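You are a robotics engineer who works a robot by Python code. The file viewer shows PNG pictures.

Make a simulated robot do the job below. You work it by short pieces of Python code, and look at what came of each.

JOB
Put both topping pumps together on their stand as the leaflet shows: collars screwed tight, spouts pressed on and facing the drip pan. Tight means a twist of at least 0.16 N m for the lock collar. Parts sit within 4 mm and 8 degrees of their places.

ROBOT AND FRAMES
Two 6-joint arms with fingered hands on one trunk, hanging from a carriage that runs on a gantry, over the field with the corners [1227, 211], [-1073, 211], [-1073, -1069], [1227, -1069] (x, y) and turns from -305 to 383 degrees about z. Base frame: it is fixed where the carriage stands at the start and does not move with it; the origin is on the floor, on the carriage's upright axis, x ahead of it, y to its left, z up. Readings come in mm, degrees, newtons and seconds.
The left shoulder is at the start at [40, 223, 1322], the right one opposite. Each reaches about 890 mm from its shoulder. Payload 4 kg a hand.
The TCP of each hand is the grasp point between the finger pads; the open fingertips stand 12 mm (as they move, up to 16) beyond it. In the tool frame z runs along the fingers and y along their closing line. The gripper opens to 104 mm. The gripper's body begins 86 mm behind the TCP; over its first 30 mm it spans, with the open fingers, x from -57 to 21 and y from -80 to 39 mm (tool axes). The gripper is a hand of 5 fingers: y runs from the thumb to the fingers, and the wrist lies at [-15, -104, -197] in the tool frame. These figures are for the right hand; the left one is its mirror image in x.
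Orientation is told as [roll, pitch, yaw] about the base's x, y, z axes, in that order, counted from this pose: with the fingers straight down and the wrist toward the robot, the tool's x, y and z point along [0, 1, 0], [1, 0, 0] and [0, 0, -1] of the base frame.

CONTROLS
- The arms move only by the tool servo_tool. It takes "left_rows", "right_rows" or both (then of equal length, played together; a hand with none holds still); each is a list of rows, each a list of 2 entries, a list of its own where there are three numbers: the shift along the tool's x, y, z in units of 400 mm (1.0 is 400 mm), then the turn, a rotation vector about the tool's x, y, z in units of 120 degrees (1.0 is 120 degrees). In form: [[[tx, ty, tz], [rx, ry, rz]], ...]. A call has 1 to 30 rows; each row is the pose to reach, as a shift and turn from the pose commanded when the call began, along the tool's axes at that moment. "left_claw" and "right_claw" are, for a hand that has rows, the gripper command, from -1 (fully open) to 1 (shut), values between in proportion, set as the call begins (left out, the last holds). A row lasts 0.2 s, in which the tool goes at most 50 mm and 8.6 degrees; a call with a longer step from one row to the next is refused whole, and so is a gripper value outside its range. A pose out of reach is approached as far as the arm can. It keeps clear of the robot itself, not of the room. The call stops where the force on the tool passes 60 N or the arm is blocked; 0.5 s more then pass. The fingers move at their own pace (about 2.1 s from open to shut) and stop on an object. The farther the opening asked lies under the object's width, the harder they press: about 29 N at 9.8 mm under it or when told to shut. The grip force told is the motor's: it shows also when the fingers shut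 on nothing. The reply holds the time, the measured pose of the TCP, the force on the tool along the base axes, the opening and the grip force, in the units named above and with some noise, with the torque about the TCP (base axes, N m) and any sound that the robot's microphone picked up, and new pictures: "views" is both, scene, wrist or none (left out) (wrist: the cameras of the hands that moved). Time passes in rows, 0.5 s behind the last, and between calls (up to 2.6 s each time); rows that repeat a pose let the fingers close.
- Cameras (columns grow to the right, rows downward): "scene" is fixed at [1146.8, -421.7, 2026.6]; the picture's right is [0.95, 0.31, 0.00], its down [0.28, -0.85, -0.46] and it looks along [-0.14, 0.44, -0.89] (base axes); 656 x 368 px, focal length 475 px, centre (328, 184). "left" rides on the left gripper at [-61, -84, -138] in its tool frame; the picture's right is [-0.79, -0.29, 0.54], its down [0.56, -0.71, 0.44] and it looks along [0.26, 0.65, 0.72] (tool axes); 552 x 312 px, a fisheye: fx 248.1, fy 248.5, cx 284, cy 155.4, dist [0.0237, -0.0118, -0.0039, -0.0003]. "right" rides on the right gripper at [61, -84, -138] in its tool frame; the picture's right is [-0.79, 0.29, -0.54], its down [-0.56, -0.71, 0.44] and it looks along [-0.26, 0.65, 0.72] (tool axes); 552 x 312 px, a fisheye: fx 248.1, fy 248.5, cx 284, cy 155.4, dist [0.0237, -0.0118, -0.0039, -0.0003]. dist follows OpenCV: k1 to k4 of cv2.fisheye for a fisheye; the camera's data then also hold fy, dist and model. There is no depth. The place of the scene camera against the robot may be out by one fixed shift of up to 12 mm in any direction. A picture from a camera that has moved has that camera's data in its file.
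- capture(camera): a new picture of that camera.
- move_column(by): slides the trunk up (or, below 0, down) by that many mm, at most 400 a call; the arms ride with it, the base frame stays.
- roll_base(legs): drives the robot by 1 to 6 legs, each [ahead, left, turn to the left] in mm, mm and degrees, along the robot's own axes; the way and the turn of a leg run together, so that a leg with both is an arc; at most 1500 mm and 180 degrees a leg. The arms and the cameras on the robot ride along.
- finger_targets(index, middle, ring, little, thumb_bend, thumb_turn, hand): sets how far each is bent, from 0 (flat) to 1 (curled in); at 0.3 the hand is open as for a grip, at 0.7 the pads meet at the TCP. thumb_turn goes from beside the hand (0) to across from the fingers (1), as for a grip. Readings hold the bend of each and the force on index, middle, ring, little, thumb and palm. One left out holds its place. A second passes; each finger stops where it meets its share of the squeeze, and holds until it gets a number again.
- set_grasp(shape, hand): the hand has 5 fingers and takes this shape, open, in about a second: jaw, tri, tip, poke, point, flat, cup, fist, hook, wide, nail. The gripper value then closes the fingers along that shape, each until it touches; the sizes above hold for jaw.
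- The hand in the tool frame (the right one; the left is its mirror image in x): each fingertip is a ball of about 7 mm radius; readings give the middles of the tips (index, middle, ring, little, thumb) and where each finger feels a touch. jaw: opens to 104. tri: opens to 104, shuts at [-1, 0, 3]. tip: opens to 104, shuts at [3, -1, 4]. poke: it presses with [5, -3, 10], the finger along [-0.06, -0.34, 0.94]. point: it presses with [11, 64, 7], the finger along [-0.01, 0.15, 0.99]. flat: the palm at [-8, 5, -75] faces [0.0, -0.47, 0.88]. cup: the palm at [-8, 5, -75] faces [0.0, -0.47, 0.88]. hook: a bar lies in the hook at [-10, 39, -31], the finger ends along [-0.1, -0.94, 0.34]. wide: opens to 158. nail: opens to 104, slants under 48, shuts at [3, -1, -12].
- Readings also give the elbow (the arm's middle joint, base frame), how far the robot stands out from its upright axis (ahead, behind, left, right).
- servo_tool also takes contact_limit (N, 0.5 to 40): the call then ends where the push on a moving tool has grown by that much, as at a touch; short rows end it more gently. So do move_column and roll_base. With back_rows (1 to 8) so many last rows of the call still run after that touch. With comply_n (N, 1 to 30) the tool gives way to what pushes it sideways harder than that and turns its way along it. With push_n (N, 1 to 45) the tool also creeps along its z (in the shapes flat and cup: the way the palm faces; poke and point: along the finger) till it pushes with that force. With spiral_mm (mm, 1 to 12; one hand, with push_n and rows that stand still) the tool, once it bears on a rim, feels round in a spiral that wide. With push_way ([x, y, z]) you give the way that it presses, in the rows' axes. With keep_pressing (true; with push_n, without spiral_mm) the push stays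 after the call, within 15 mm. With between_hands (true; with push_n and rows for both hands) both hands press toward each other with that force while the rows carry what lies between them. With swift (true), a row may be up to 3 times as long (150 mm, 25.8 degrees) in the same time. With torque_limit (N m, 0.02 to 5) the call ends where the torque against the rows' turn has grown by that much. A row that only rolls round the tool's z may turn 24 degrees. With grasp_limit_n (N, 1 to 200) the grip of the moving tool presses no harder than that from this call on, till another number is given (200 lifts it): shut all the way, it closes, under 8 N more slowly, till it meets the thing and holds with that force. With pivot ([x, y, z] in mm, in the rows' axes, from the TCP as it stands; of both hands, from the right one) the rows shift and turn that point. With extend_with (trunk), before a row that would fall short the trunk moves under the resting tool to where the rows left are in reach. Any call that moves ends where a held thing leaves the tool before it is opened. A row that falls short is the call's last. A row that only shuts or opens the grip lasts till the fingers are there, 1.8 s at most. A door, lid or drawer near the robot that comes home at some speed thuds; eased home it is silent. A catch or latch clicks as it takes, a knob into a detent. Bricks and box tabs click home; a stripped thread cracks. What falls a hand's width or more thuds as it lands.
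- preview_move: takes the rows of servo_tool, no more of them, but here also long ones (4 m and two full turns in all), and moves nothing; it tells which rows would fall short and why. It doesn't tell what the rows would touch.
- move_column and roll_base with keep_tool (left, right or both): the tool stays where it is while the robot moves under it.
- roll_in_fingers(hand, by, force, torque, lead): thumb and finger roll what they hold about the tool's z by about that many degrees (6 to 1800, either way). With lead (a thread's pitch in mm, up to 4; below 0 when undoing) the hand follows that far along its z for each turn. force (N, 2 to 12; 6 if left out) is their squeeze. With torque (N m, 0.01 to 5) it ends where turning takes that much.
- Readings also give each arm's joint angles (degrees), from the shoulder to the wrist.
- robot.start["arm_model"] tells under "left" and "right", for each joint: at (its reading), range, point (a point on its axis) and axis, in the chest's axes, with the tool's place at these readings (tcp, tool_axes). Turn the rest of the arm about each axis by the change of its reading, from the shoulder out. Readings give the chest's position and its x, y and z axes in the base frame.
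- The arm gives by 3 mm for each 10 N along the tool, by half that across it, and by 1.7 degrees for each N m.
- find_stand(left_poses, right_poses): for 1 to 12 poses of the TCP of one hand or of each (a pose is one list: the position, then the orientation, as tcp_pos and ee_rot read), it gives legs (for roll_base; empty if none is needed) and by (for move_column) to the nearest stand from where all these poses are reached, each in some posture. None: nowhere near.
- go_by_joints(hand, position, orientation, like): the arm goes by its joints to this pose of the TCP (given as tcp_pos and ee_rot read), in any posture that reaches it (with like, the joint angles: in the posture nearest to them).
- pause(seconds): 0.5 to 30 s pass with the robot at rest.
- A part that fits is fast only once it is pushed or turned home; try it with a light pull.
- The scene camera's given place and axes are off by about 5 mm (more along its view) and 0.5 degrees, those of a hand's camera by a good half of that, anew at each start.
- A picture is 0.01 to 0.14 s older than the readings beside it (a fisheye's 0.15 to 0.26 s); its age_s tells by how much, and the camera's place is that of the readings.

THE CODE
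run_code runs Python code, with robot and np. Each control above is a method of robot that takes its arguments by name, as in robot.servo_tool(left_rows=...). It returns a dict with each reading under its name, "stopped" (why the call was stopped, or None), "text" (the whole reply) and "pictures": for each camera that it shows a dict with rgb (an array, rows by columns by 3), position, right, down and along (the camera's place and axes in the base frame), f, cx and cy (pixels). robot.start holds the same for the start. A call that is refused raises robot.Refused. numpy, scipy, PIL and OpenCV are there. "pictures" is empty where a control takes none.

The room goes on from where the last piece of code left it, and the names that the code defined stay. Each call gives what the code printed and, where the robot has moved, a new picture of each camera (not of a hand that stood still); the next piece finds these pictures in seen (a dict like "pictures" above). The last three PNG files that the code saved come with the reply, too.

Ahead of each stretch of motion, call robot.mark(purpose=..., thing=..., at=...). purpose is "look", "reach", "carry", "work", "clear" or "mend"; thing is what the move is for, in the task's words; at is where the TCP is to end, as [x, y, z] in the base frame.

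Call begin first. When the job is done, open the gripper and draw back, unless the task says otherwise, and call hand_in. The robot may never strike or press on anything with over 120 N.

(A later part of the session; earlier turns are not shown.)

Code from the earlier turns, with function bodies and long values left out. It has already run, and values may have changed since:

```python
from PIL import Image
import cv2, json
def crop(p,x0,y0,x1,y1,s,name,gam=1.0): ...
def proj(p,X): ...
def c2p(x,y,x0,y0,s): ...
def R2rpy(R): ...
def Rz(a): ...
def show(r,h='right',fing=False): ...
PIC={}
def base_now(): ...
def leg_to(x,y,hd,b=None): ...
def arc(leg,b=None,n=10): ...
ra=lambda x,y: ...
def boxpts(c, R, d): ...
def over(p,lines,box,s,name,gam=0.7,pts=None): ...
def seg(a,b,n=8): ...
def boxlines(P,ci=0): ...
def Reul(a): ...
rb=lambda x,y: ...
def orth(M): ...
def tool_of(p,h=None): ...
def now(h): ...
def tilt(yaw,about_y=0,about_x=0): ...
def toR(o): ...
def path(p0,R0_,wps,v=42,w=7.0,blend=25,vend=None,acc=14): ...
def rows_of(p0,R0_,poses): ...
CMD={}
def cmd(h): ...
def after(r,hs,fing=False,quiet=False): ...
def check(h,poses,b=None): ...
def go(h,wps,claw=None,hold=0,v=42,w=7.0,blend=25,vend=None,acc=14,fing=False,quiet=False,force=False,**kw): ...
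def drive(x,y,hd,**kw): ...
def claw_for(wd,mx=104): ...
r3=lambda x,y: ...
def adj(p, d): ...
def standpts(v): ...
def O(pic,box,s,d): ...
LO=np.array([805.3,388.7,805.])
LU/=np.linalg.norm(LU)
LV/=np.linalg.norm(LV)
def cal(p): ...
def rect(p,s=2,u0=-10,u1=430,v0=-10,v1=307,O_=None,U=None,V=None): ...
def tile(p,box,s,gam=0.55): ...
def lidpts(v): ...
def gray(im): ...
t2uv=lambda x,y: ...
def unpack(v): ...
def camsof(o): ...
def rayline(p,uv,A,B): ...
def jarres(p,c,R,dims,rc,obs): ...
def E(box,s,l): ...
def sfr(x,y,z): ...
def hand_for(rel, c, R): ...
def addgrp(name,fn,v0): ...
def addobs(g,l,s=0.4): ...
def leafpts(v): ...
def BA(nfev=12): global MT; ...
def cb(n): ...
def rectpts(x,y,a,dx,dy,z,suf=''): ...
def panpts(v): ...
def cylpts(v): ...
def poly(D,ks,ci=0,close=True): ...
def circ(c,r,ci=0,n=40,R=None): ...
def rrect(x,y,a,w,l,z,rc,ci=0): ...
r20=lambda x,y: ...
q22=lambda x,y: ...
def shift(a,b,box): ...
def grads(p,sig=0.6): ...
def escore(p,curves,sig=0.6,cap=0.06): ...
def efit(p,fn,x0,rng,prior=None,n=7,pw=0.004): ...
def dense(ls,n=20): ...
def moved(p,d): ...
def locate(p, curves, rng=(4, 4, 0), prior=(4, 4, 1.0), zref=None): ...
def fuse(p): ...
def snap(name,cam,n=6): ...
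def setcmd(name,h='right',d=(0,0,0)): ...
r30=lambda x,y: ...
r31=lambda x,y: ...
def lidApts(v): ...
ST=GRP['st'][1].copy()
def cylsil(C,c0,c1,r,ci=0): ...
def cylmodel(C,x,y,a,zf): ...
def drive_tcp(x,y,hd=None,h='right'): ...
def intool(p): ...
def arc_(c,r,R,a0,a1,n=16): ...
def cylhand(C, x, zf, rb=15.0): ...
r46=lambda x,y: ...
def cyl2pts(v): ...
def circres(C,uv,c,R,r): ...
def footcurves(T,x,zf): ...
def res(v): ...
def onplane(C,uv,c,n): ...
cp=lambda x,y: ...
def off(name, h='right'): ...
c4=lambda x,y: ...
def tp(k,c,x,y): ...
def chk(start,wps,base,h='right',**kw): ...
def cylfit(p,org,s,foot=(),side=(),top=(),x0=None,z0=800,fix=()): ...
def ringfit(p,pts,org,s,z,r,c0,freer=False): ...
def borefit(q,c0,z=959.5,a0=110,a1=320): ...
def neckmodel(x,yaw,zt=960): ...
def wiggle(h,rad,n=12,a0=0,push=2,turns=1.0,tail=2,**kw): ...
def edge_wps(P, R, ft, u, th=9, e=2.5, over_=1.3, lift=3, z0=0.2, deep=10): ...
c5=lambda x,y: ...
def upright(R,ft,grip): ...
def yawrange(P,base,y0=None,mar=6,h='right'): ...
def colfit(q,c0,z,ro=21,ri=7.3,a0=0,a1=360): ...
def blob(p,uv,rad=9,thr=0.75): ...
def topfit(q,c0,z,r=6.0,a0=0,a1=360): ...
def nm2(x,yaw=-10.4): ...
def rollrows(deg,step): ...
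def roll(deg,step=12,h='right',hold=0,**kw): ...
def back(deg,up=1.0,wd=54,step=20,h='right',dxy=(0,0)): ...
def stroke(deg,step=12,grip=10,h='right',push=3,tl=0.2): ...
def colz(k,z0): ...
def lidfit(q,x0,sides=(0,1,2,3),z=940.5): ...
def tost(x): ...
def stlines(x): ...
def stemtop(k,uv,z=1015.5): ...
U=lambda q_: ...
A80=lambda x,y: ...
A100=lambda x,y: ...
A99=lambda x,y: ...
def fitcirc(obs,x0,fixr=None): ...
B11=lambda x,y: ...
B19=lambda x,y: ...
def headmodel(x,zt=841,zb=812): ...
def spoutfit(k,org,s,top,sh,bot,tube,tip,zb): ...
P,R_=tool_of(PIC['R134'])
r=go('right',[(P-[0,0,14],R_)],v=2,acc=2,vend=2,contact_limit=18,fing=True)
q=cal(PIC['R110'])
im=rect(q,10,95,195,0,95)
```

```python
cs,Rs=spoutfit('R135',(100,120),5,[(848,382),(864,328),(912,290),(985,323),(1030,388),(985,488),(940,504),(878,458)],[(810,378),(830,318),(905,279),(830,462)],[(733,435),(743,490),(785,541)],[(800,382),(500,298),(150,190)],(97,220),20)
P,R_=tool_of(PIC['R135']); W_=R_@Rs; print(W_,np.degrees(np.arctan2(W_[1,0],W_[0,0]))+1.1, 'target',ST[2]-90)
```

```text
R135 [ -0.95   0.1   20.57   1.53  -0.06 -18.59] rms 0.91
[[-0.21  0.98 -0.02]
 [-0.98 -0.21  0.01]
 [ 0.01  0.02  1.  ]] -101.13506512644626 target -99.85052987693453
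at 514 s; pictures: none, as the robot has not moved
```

```python
CMD['right']=(P.copy(),R_.copy()); R=Rz(1.2)@R_
robot.mark(purpose='clear',thing='spout',at=[600,260,1070])
r=go('right',[(P+[0,0,1],R)],claw=claw_for(52),v=3,acc=3,hold=2,quiet=True)
r=go('right',[(P+[0,0,38],R),((590,262,1072),150)],v=28,hold=1,quiet=True)
snap('R136','right',5); crop(PIC['R136'],80,90,320,312,4,'a.png',0.7)
robot.mark(purpose='reach',thing='spout',at=[1212,205,833])
r=drive_tcp(1206,200,100)
r=go('right',[((1211,204,890),160)],hold=2,fing=True)
snap('R137','right',6); crop(PIC['R137'],110,140,330,290,5,'b.png',0.55); snap('L137','left',5)
```

```text
t=521.1 stop=None base=[931.4, -415.6, 100.3] chest z=1321
 right p=[1207.3, 200.6, 1069.4] rot=[0.0, -0.1, 159.2] F=[-0.3, -0.3, 0.6] T=[-0.01, 0.0, -0.01] w=52.3 g=0.2 q=[38.4, 33.3, 0.0, 91.6, 66.0, -105.3, -42.6]
t=523.1 stop=None base=[931.8, -415.6, 100.3] chest z=1322
 right p=[1211.6, 204.7, 889.2] rot=[0.0, 0.1, 159.9] F=[0.4, -0.4, 0.1] T=[0.01, -0.03, 0.0] w=52.3 g=0.0 q=[29.8, 26.4, 0.0, 73.2, 57.3, -88.7, -63.3]
  tips=[[9.0, 33.0, 4.3], [-9.9, 33.0, 4.3], [-26.3, -7.8, -55.0], [-41.7, -10.6, -61.7], [-0.2, -33.9, 3.3]] ff=[0.0, 0.0, 0.1, 0.0, 0.0, 0.1] bend=[0.5, 0.5, 0.95, 0.96, 0.5, 1.0]
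  >> left_mean force: [0.1, 0.04, 0.02] | right_mean force: [-0.04, 0.22, 0.11] | right joints allow a turn about the tool's z of: [210.0, -40.0]
  now right [1212.16  203.14  889.84] [  0.19  -0.16 159.81] cmd [1211.  204.  890.]
at 523 s; pictures: scene, right, left, a.png, b.png
```

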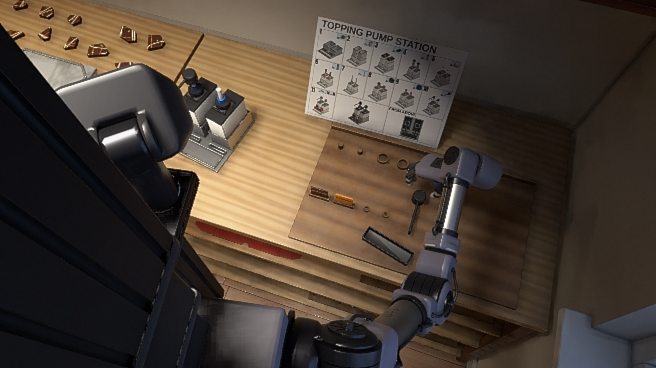

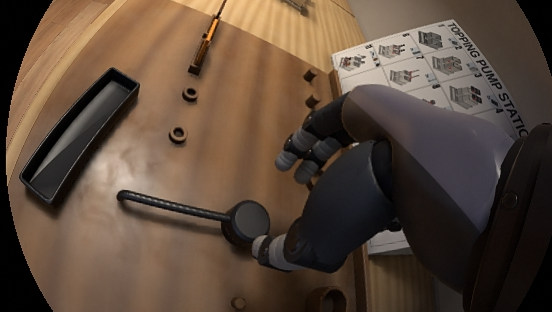

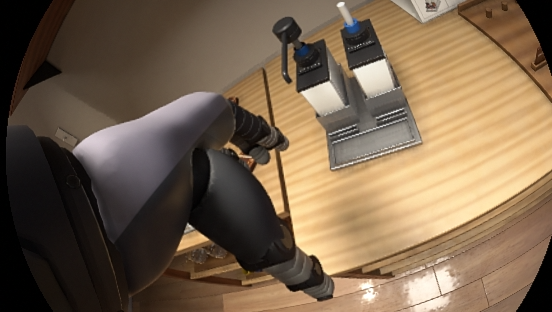

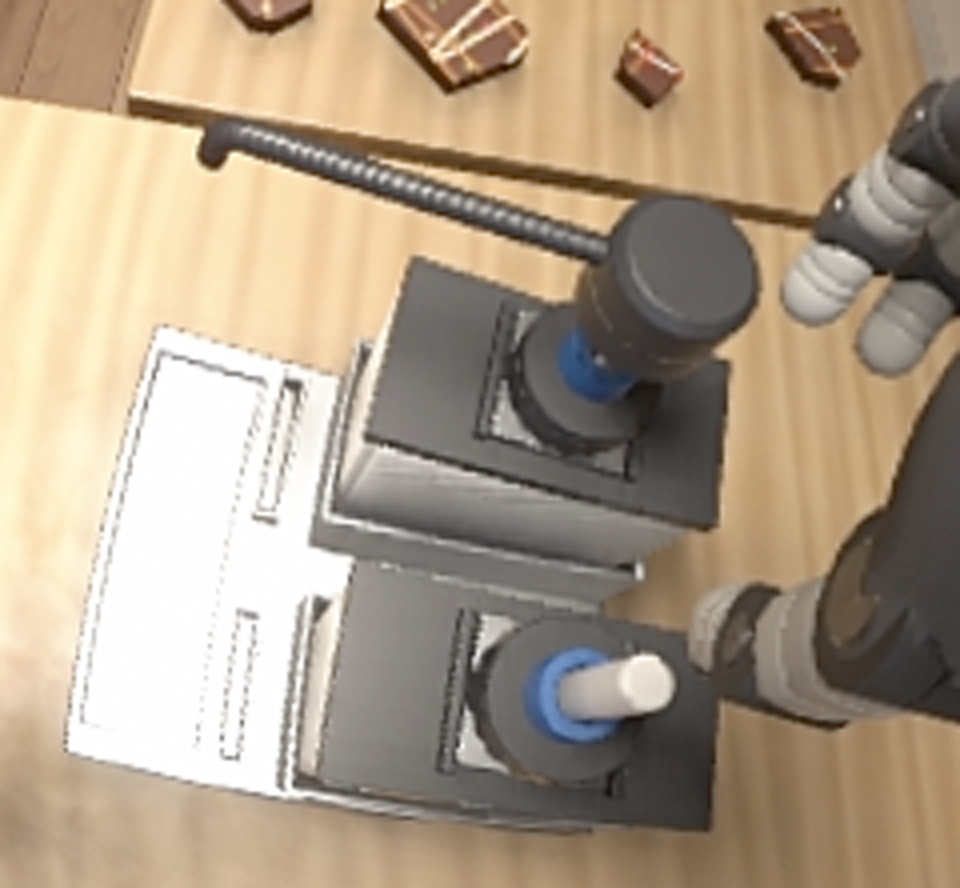

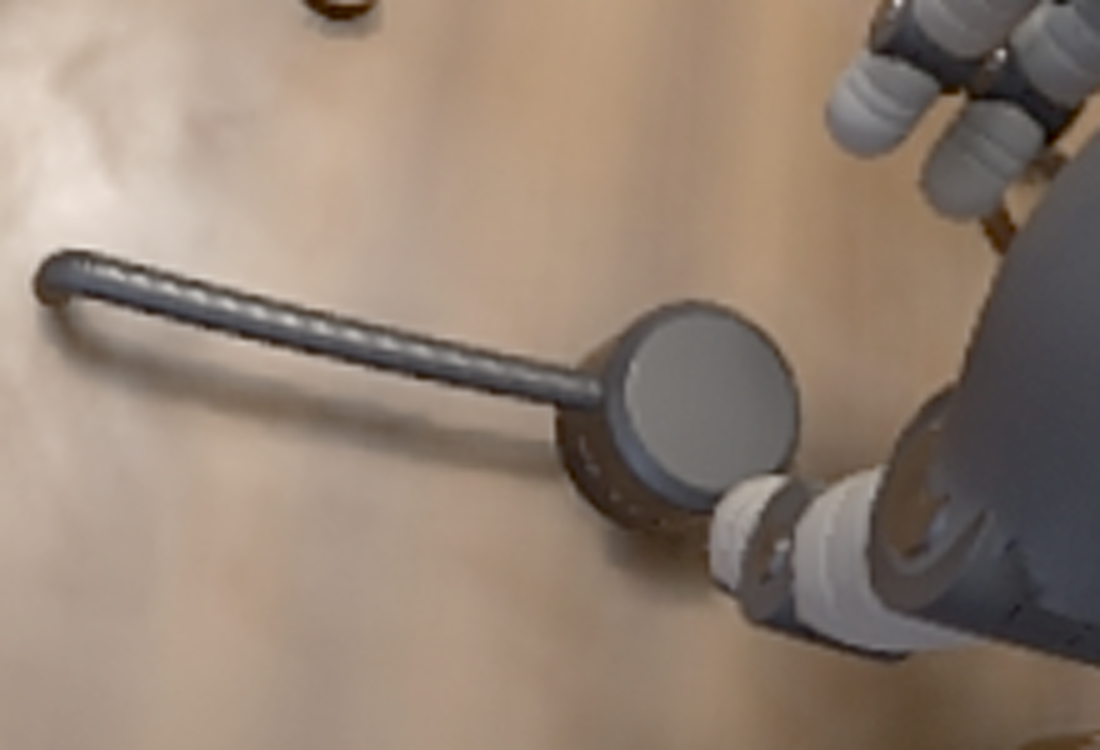

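```python
q=cal(PIC['R137']); top=ringfit(q,[(623,396),(645,337),(695,307),(760,337),(795,412),(780,462),(712,490),(660,464)],(110,140),5,841,15.8,[1212,205],True)
bot=ringfit(q,[(555,425),(566,465),(605,512),(655,533),(690,533)],(110,140),5,812,18.3,[1212,205]); c=(2*top+bot)/3
assert np.linalg.norm(c[:2]-[1212,205.5])<3.5
R=tilt(160); o=off('R137'); Pg=np.array([c[0],c[1],829])+o-R@np.array([-0.8,-0.2,3.5]); print(Pg,o)
robot.mark(purpose='reach',thing='spout',at=list(Pg))
r=go('right',[(Pg+[0,0,32],R),(Pg,R)],v=22,vend=5,quiet=True)
r=go('right',[],claw=1,hold=4,grasp_limit_n=22,fing=True)
snap('R138','right',5); zb=(tool_of(PIC['R138'])[0][2]+Pg[2]-o[2])/2-812; print(zb)
assert 24<r['right_gripper_width']<34
P=cmd('right')[0]
robot.mark(purpose='carry',thing='spout',at=[620,250,1024])
r=go('right',[(P+[0,0,50],None),(P+[-5,-8,230],160)],acc=8,quiet=True)
r=drive_tcp(672,256,90)
r=go('right',[((649,264,1049),150)],hold=2,fing=True,vend=5)
snap('R139','right',6); crop(PIC['R139'],100,120,340,270,5,'a.png',0.7)
```

```text
ring [1211.78  205.73   15.91] [ 0.5 -0.4  0.4 -0.4  0.1  0.2 -0.1 -0.3]
ring [1212.54  206.99   18.31] [ 0.9 -0.1 -0.8 -0.2  1. ]
[1210.7   205.55  832.98] [-0.88  0.08  0.48]
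t=526.8 stop=None base=[931.8, -415.6, 100.3] chest z=1322
 right p=[1212.2, 205.7, 831.8] rot=[0.1, 0.0, 159.6] F=[-0.2, 0.3, -0.4] T=[0.02, 0.01, 0.01] w=27.8 g=22.1 q=[31.1, 23.6, 0.0, 61.6, 55.2, -82.4, -71.6]
  tips=[[7.3, 21.5, 3.0], [-10.0, 20.0, 4.7], [-26.5, -5.9, -64.7], [-42.3, -9.2, -69.5], [0.3, -24.2, 3.6]] ff=[10.8, 10.2, 0.0, 0.0, 20.1, 0.1] bend=[0.6, 0.6, 1.0, 1.0, 0.57, 1.0]
  >> left_mean force: [0.05, -0.05, 0.05] | right_mean force: [-0.03, 0.11, 0.02] | right_touch: [[4.5, 16.8, 4.2], [-8.2, 15.8, 3.4], -, -, [0.2, -18.6, 3.5]] | right joints allow a turn about the tool's z of: [190.0, -20.0]
  now right [1211.87  205.04  830.51] [  0.07   0.01 159.73] cmd [1210.7   205.55  832.98]
19.82728078005914
t=533.1 stop=None base=[288.1, -304.0, 89.8] chest z=1322
 right p=[666.2, 255.7, 1062.6] rot=[0.1, 0.0, 149.5] F=[1.0, 0.0, -0.4] T=[0.03, 0.02, 0.02] w=27.1 g=21.9 q=[37.3, 33.2, 0.0, 91.6, 65.9, -104.7, -43.5]
  >> right_touch: [[4.6, 17.5, 3.3], [-8.1, 16.2, 3.6], -, -, [-1.2, -18.9, 2.6]]
t=534.2 stop=None base=[287.7, -303.9, 89.8] chest z=1321
 right p=[649.4, 264.4, 1048.4] rot=[0.1, 0.0, 149.5] F=[0.7, 0.6, -0.4] T=[-0.03, 0.03, -0.01] w=27.2 g=21.9 q=[37.3, 29.7, 0.0, 90.8, 62.3, -104.5, -44.2]
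  tips=[[7.3, 21.5, 3.0], [-10.0, 20.0, 4.7], [-27.2, -3.6, -66.1], [-43.2, -6.9, -70.6], [0.4, -24.4, 2.8]] ff=[11.2, 10.4, 0.0, 0.0, 20.0, 0.0] bend=[0.6, 0.61, 1.0, 1.0, 0.57, 1.0]
  >> left_mean force: [-0.01, -0.03, -0.48] | right_mean force: [-0.03, -0.29, -0.75] | right_touch: [[4.6, 17.3, 3.5], [-7.7, 16.3, 4.4], -, -, [-0.2, -20.5, 3.7]] | right joints allow a turn about the tool's z of: [150.0, -20.0]
  now right [ 649.35  263.66 1049.58] [  0.16  -0.03 149.66] cmd [ 649.  264. 1049.]
at 534 s; pictures: scene, right, left, a.png
```

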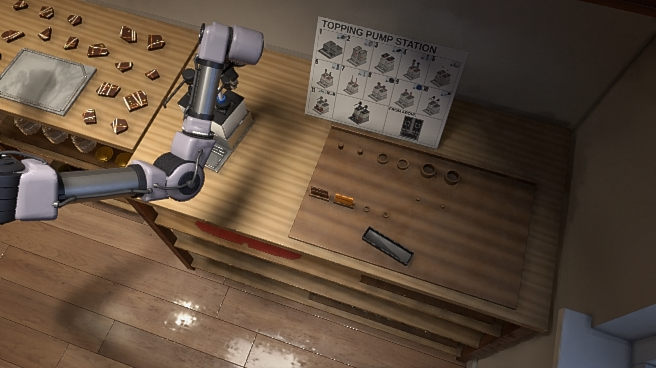

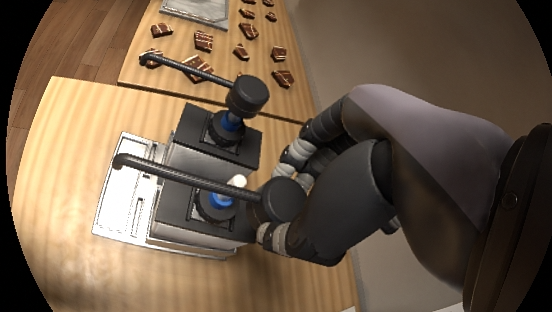

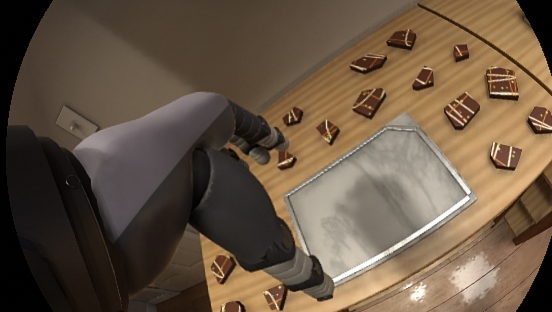

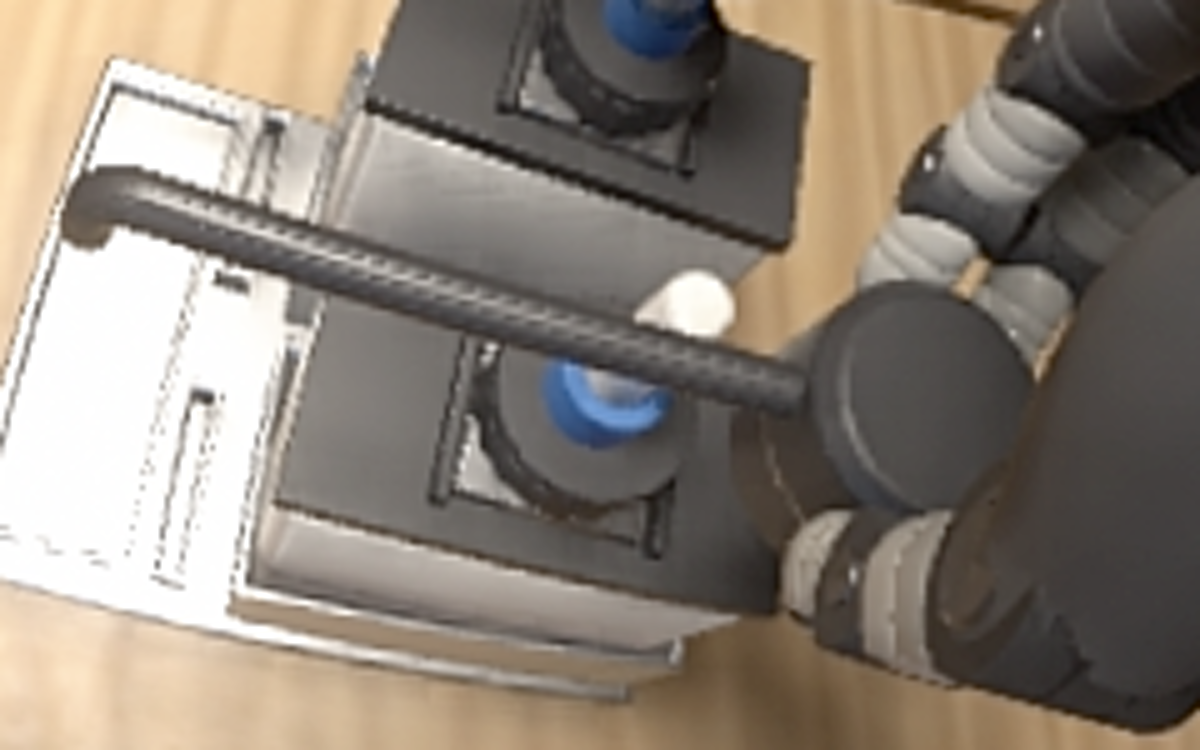

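```python
cs,Rs=spoutfit('R139',(100,120),5,[(848,385),(864,330),(912,292),(985,325),(1030,390),(985,492),(940,510),(877,462)],[(810,380),(830,320),(905,281),(830,465)],[(730,440),(740,495),(778,545)],[(800,387),(500,306),(150,198)],(88,225),19.8)
P,R_=tool_of(PIC['R139']); W_=R_@Rs; be=np.degrees(np.arctan2(W_[1,0],W_[0,0]))+1.1; print(be)
sB,oB=stemtop('R139',c2p(700,306,100,120,5)); print(sB, stemtop('R136',c2p(648,681,80,90,4))[0])
hb=np.array([cs[0]+0.4,cs[1]+0.1,20]); R=tilt(150+(-99.85-be)); o=off('R139'); hv=R@np.array([hb[0],hb[1],0]); T=np.array([sB[0],sB[1],0])+o-hv; print(T,o,R2rpy(R))
robot.mark(purpose='carry',thing='spout',at=list(T+[0,0,1024]))
r=go('right',[(T+[0,0,1046],R),(T+[0,0,1041],R)],v=12,acc=8,vend=4,blend=2,quiet=True)
r=go('right',[(T+[0,0,1020],R)],v=2.5,acc=2.5,vend=2.5,contact_limit=2,fing=True)
snap('R140','right',4); crop(PIC['R140'],100,120,340,270,5,'a.png',0.7); print(tool_of(PIC['R140'])[0])
```

```text
R139 [ -0.58  -0.86  20.25   1.91   0.63 -19.16] rms 0.82
-100.15978048613677
[ 621.35  250.35 1015.5 ] [ 622.68  251.07 1015.5 ]
[620.23 250.54   0.01] [-0.37 -0.03  0.01] [  0.     0.   150.31]
t=537.9 stop=stopped in row 6 (right hand): the force on the tool changed by as much as was asked; the commanded pose now lies on the row's line, as far along as the tool got base=[287.7, -303.9, 89.8] chest z=1321
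 right p=[620.9, 251.1, 1031.6] rot=[0.1, 0.0, 150.1] F=[-0.2, 0.4, -0.9] T=[0.02, 0.02, -0.01] w=27.2 g=22.2 q=[33.0, 27.4, 0.0, 96.4, 60.7, -103.8, -42.0]
  tips=[[7.3, 21.5, 3.0], [-10.0, 20.0, 4.7], [-27.2, -3.6, -66.1], [-43.2, -6.9, -70.6], [0.4, -24.4, 2.8]] ff=[11.4, 10.5, 0.0, 0.0, 20.2, 0.1] bend=[0.6, 0.61, 1.0, 1.0, 0.57, 1.0]
  >> right_touch: [[4.2, 17.2, 4.3], [-8.1, 15.8, 4.5], -, -, [1.1, -19.6, 2.4]] | right joints allow a turn about the tool's z of: [150.0, -20.0] | stopped in row 6 (right hand): the force on the tool changed by as much as was asked; the commanded pose now lies on the row's line, as far along as the tool got
  now right [ 622.03  249.73 1030.11] [  0.14  -0.04 150.16] cmd None
[ 621.47  250.42 1030.85]
at 538 s; pictures: scene, right, a.png
```

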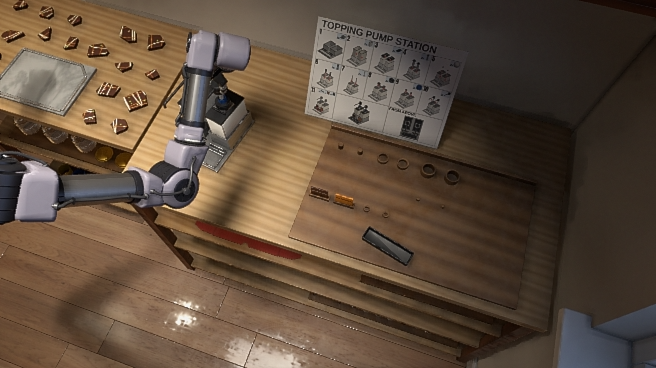

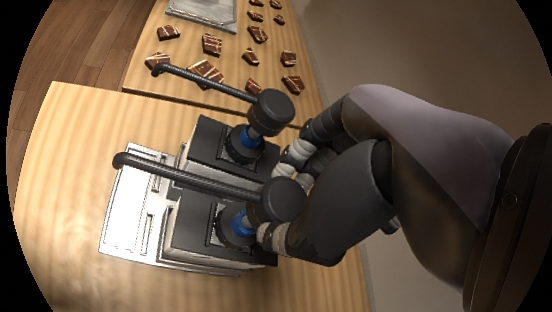

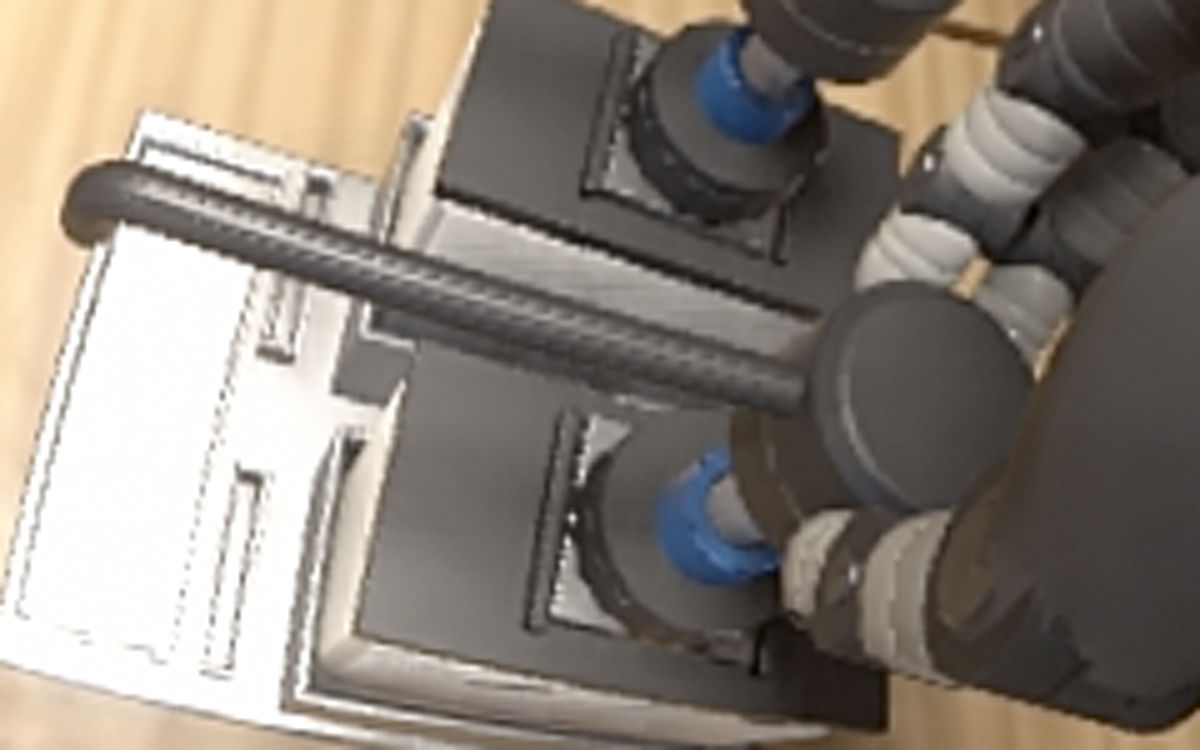

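```python
P,R_=tool_of(PIC['R140']); CMD['right']=(P.copy(),R_.copy())
robot.mark(purpose='work',thing='spout',at=list(P-[0,0,8]))
r=go('right',[(P-[0,0,24],R_)],claw=1,grasp_limit_n=26,v=2,acc=2,vend=2,contact_limit=18,fing=True)
snap('R141','right',5); crop(PIC['R141'],100,120,340,270,5,'a.png',0.7); print(tool_of(PIC['R141'])[0])
```

```text
t=540.6 stop=stopped in row 11 (right hand): the force on the tool changed by as much as was asked; the commanded pose now lies on the row's line, as far along as the tool got base=[287.7, -303.9, 89.8] chest z=1321
 right p=[620.7, 252.4, 1022.1] rot=[0.1, 0.0, 150.1] F=[0.0, -0.3, 2.8] T=[0.0, 0.02, -0.01] w=26.4 g=25.7 q=[32.3, 26.9, 0.0, 95.8, 60.0, -103.0, -42.9]
  tips=[[7.4, 20.0, 3.8], [-10.0, 20.0, 4.7], [-27.2, -3.6, -66.1], [-43.2, -6.9, -70.6], [-1.2, -24.4, 2.5]] ff=[13.6, 13.3, 0.0, 0.0, 24.7, 0.1] bend=[0.6, 0.61, 1.0, 1.0, 0.57, 1.0]
  >> right_touch: [[5.2, 16.9, 4.5], [-7.9, 16.4, 4.6], -, -, [0.3, -19.1, 2.1]] | right joints allow a turn about the tool's z of: [150.0, -20.0] | heard: snap | stopped in row 11 (right hand): the force on the tool changed by as much as was asked; the commanded pose now lies on the row's line, as far along as the tool got
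  now right [ 620.99  249.86 1022.2 ] [  0.22  -0.03 150.14] cmd None
[ 620.85  251.13 1022.15]
at 541 s; pictures: scene, right, a.png
```

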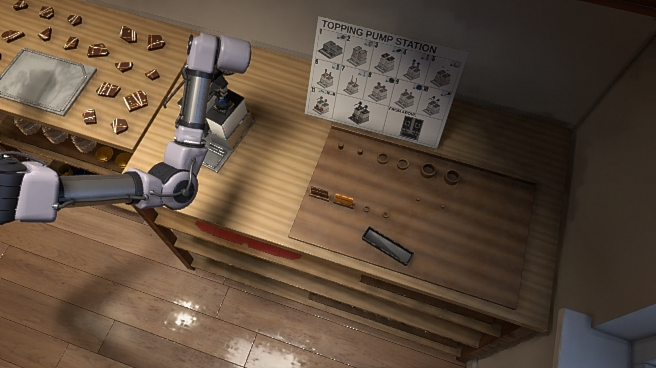

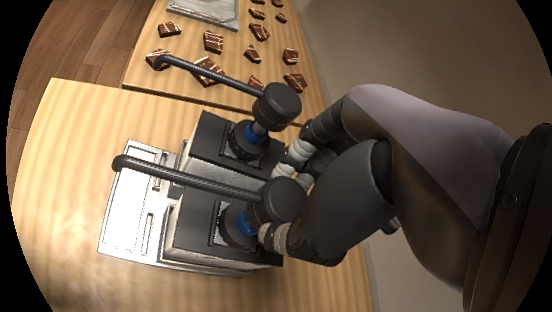

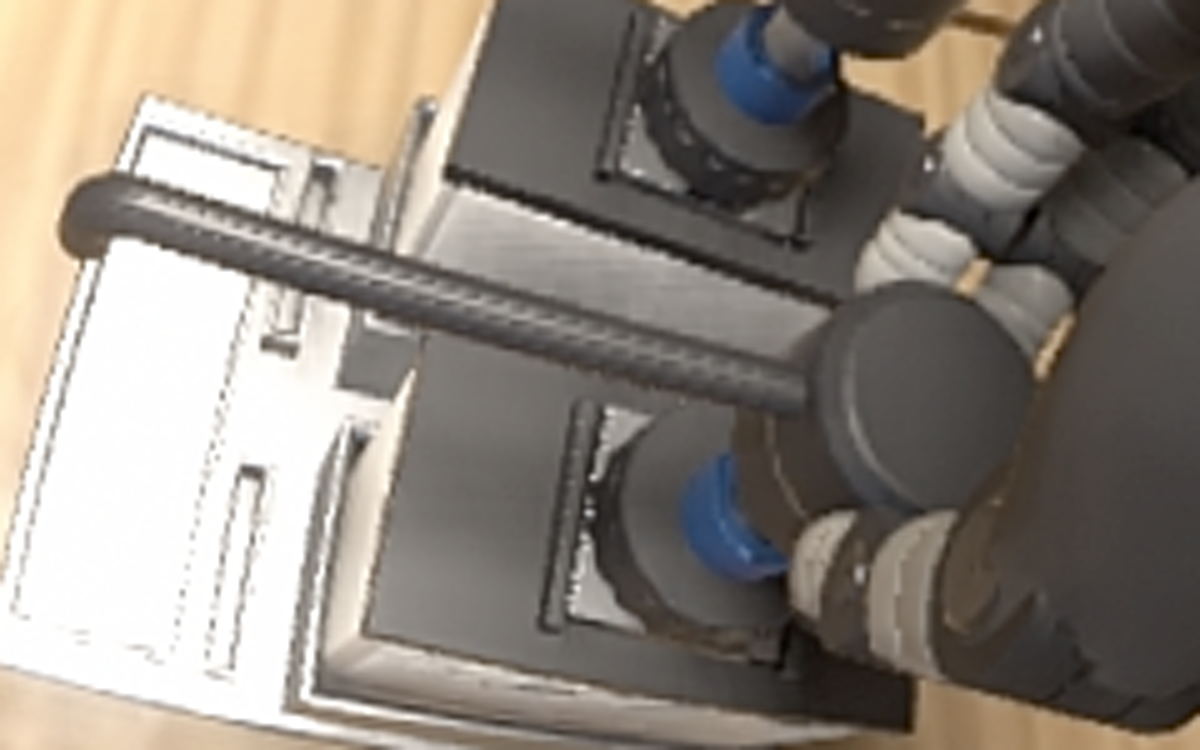

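```python
cs,Rs=spoutfit('R141',(100,120),5,[(850,385),(866,330),(914,292),(985,325),(1030,390),(985,492),(940,510),(879,462)],[(812,380),(832,320),(907,281),(832,465)],[(732,440),(742,495),(785,545)],[(800,388),(500,310),(150,205)],(86,236),19.8)
P,R_=tool_of(PIC['R141']); W_=R_@Rs; print('bearing',np.degrees(np.arctan2(W_[1,0],W_[0,0]))+1.1)
def sortho(p,x0,x1,y0,y1,z,s,gam=1.0,grid=10):
    xs=np.arange(x0,x1,1/s); ys=np.arange(y1,y0,-1/s); X,Y=np.meshgrid(xs,ys)
    P=np.stack([X.ravel(),Y.ravel(),np.full(X.size,z)],1)@Rz(ST[2]).T+[ST[0],ST[1],0]
    uv=proj(p,P).astype(np.float32); im=cv2.remap(p['rgb'],uv[:,0].reshape(X.shape),uv[:,1].reshape(X.shape),cv2.INTER_CUBIC)
    im=(255*(im/255.)**gam).astype(np.uint8).copy(); ov=im.copy()
    for x in np.arange(np.ceil(x0/grid)*grid,x1,grid):
        u=int(round((x-x0)*s)); cv2.line(ov,(u,0),(u,im.shape[0]),(0,200,255),1); cv2.putText(im,str(int(x)),(u+2,12),0,0.35,(255,0,0),1); cv2.putText(ov,str(int(x)),(u+2,12),0,0.35,(255,0,0),1)
    for y in np.arange(np.ceil(y0/grid)*grid,y1,grid):
        v=int(round((y1-y)*s)); cv2.line(ov,(0,v),(im.shape[1],v),(0,200,255),1); cv2.putText(im,str(int(y)),(2,v-2),0,0.35,(255,0,0),1); cv2.putText(ov,str(int(y)),(2,v-2),0,0.35,(255,0,0),1)
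    return cv2.addWeighted(im,0.75,ov,0.25,0)
ims=[]
for k in ['R116','R128','R136','R87','L69','L137']:
    q=cal(PIC[k]); im=sortho(q,-95,95,-148,-52,820,4.6,1.8); cv2.putText(im,k+' cam '+str(np.round(np.r_[tost(q['position'])[:2],q['position'][2]])),(300,430),0,0.5,(255,0,0),1); ims.append(im)
Image.fromarray(np.vstack([np.hstack(ims[i:i+2]) for i in (0,2,4)])).save('a.png')
crop(PIC['L137'],315,95,435,180,10,'b.png',1.0); crop(PIC['R118'],5,10,115,95,9,'c.png',0.8)
```

```text
R141 [ -0.67  -0.46  20.33   1.52   0.95 -19.9 ] rms 0.90
bearing -98.87405636280516
at 541 s; pictures: a.png, b.png, c.png
```

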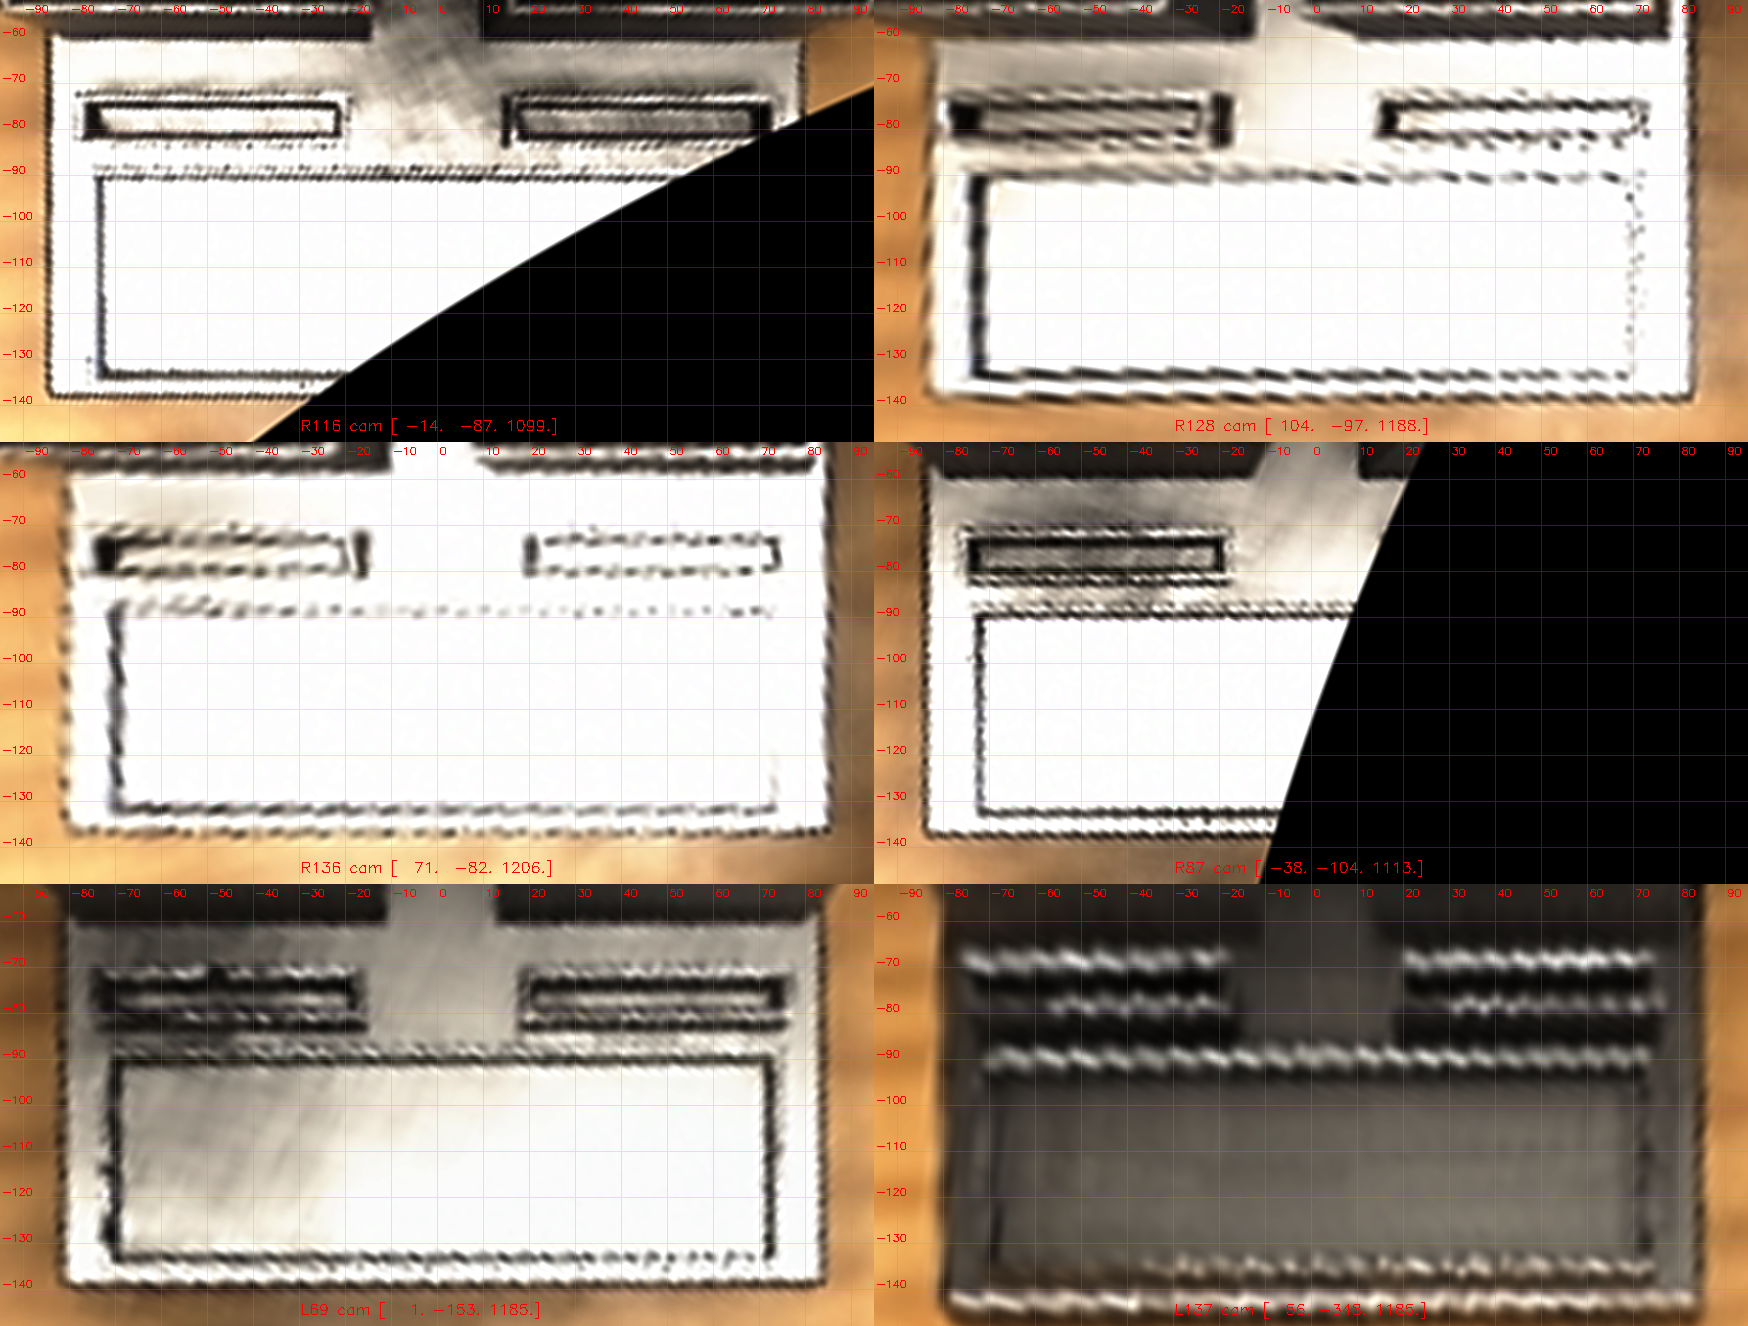

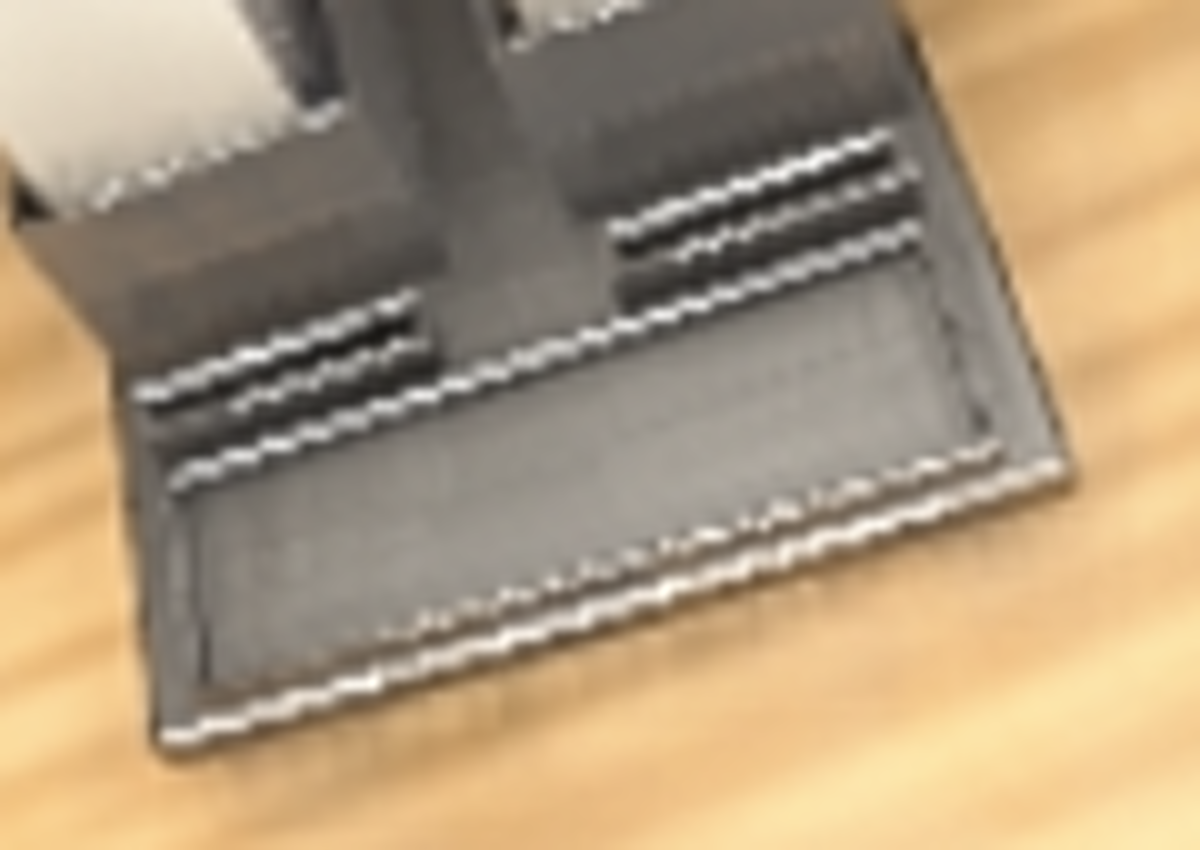

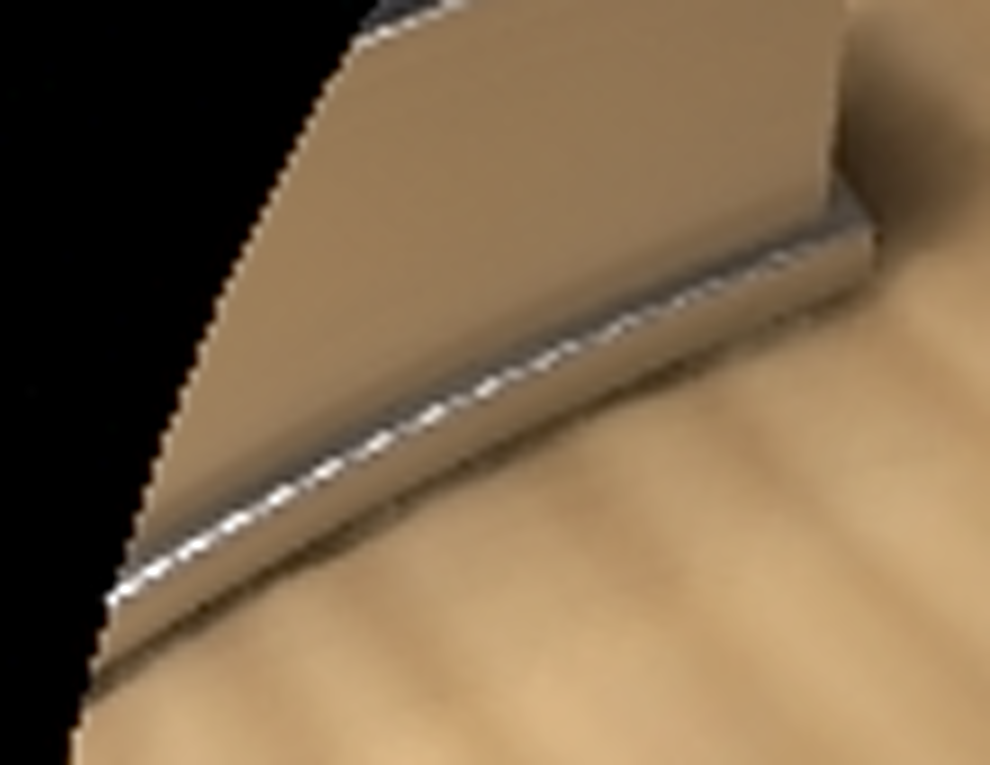

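```python
import inspect
print(CMD)
print(tool_of(PIC['R141']))
```

```text
{}
(array([ 620.85,  251.13, 1022.15]), array([[-0.5 , -0.87, -0.  ],
       [-0.87,  0.5 , -0.  ],
       [ 0.  ,  0.  , -1.  ]]))
at 541 s; pictures: none, as the robot has not moved
```

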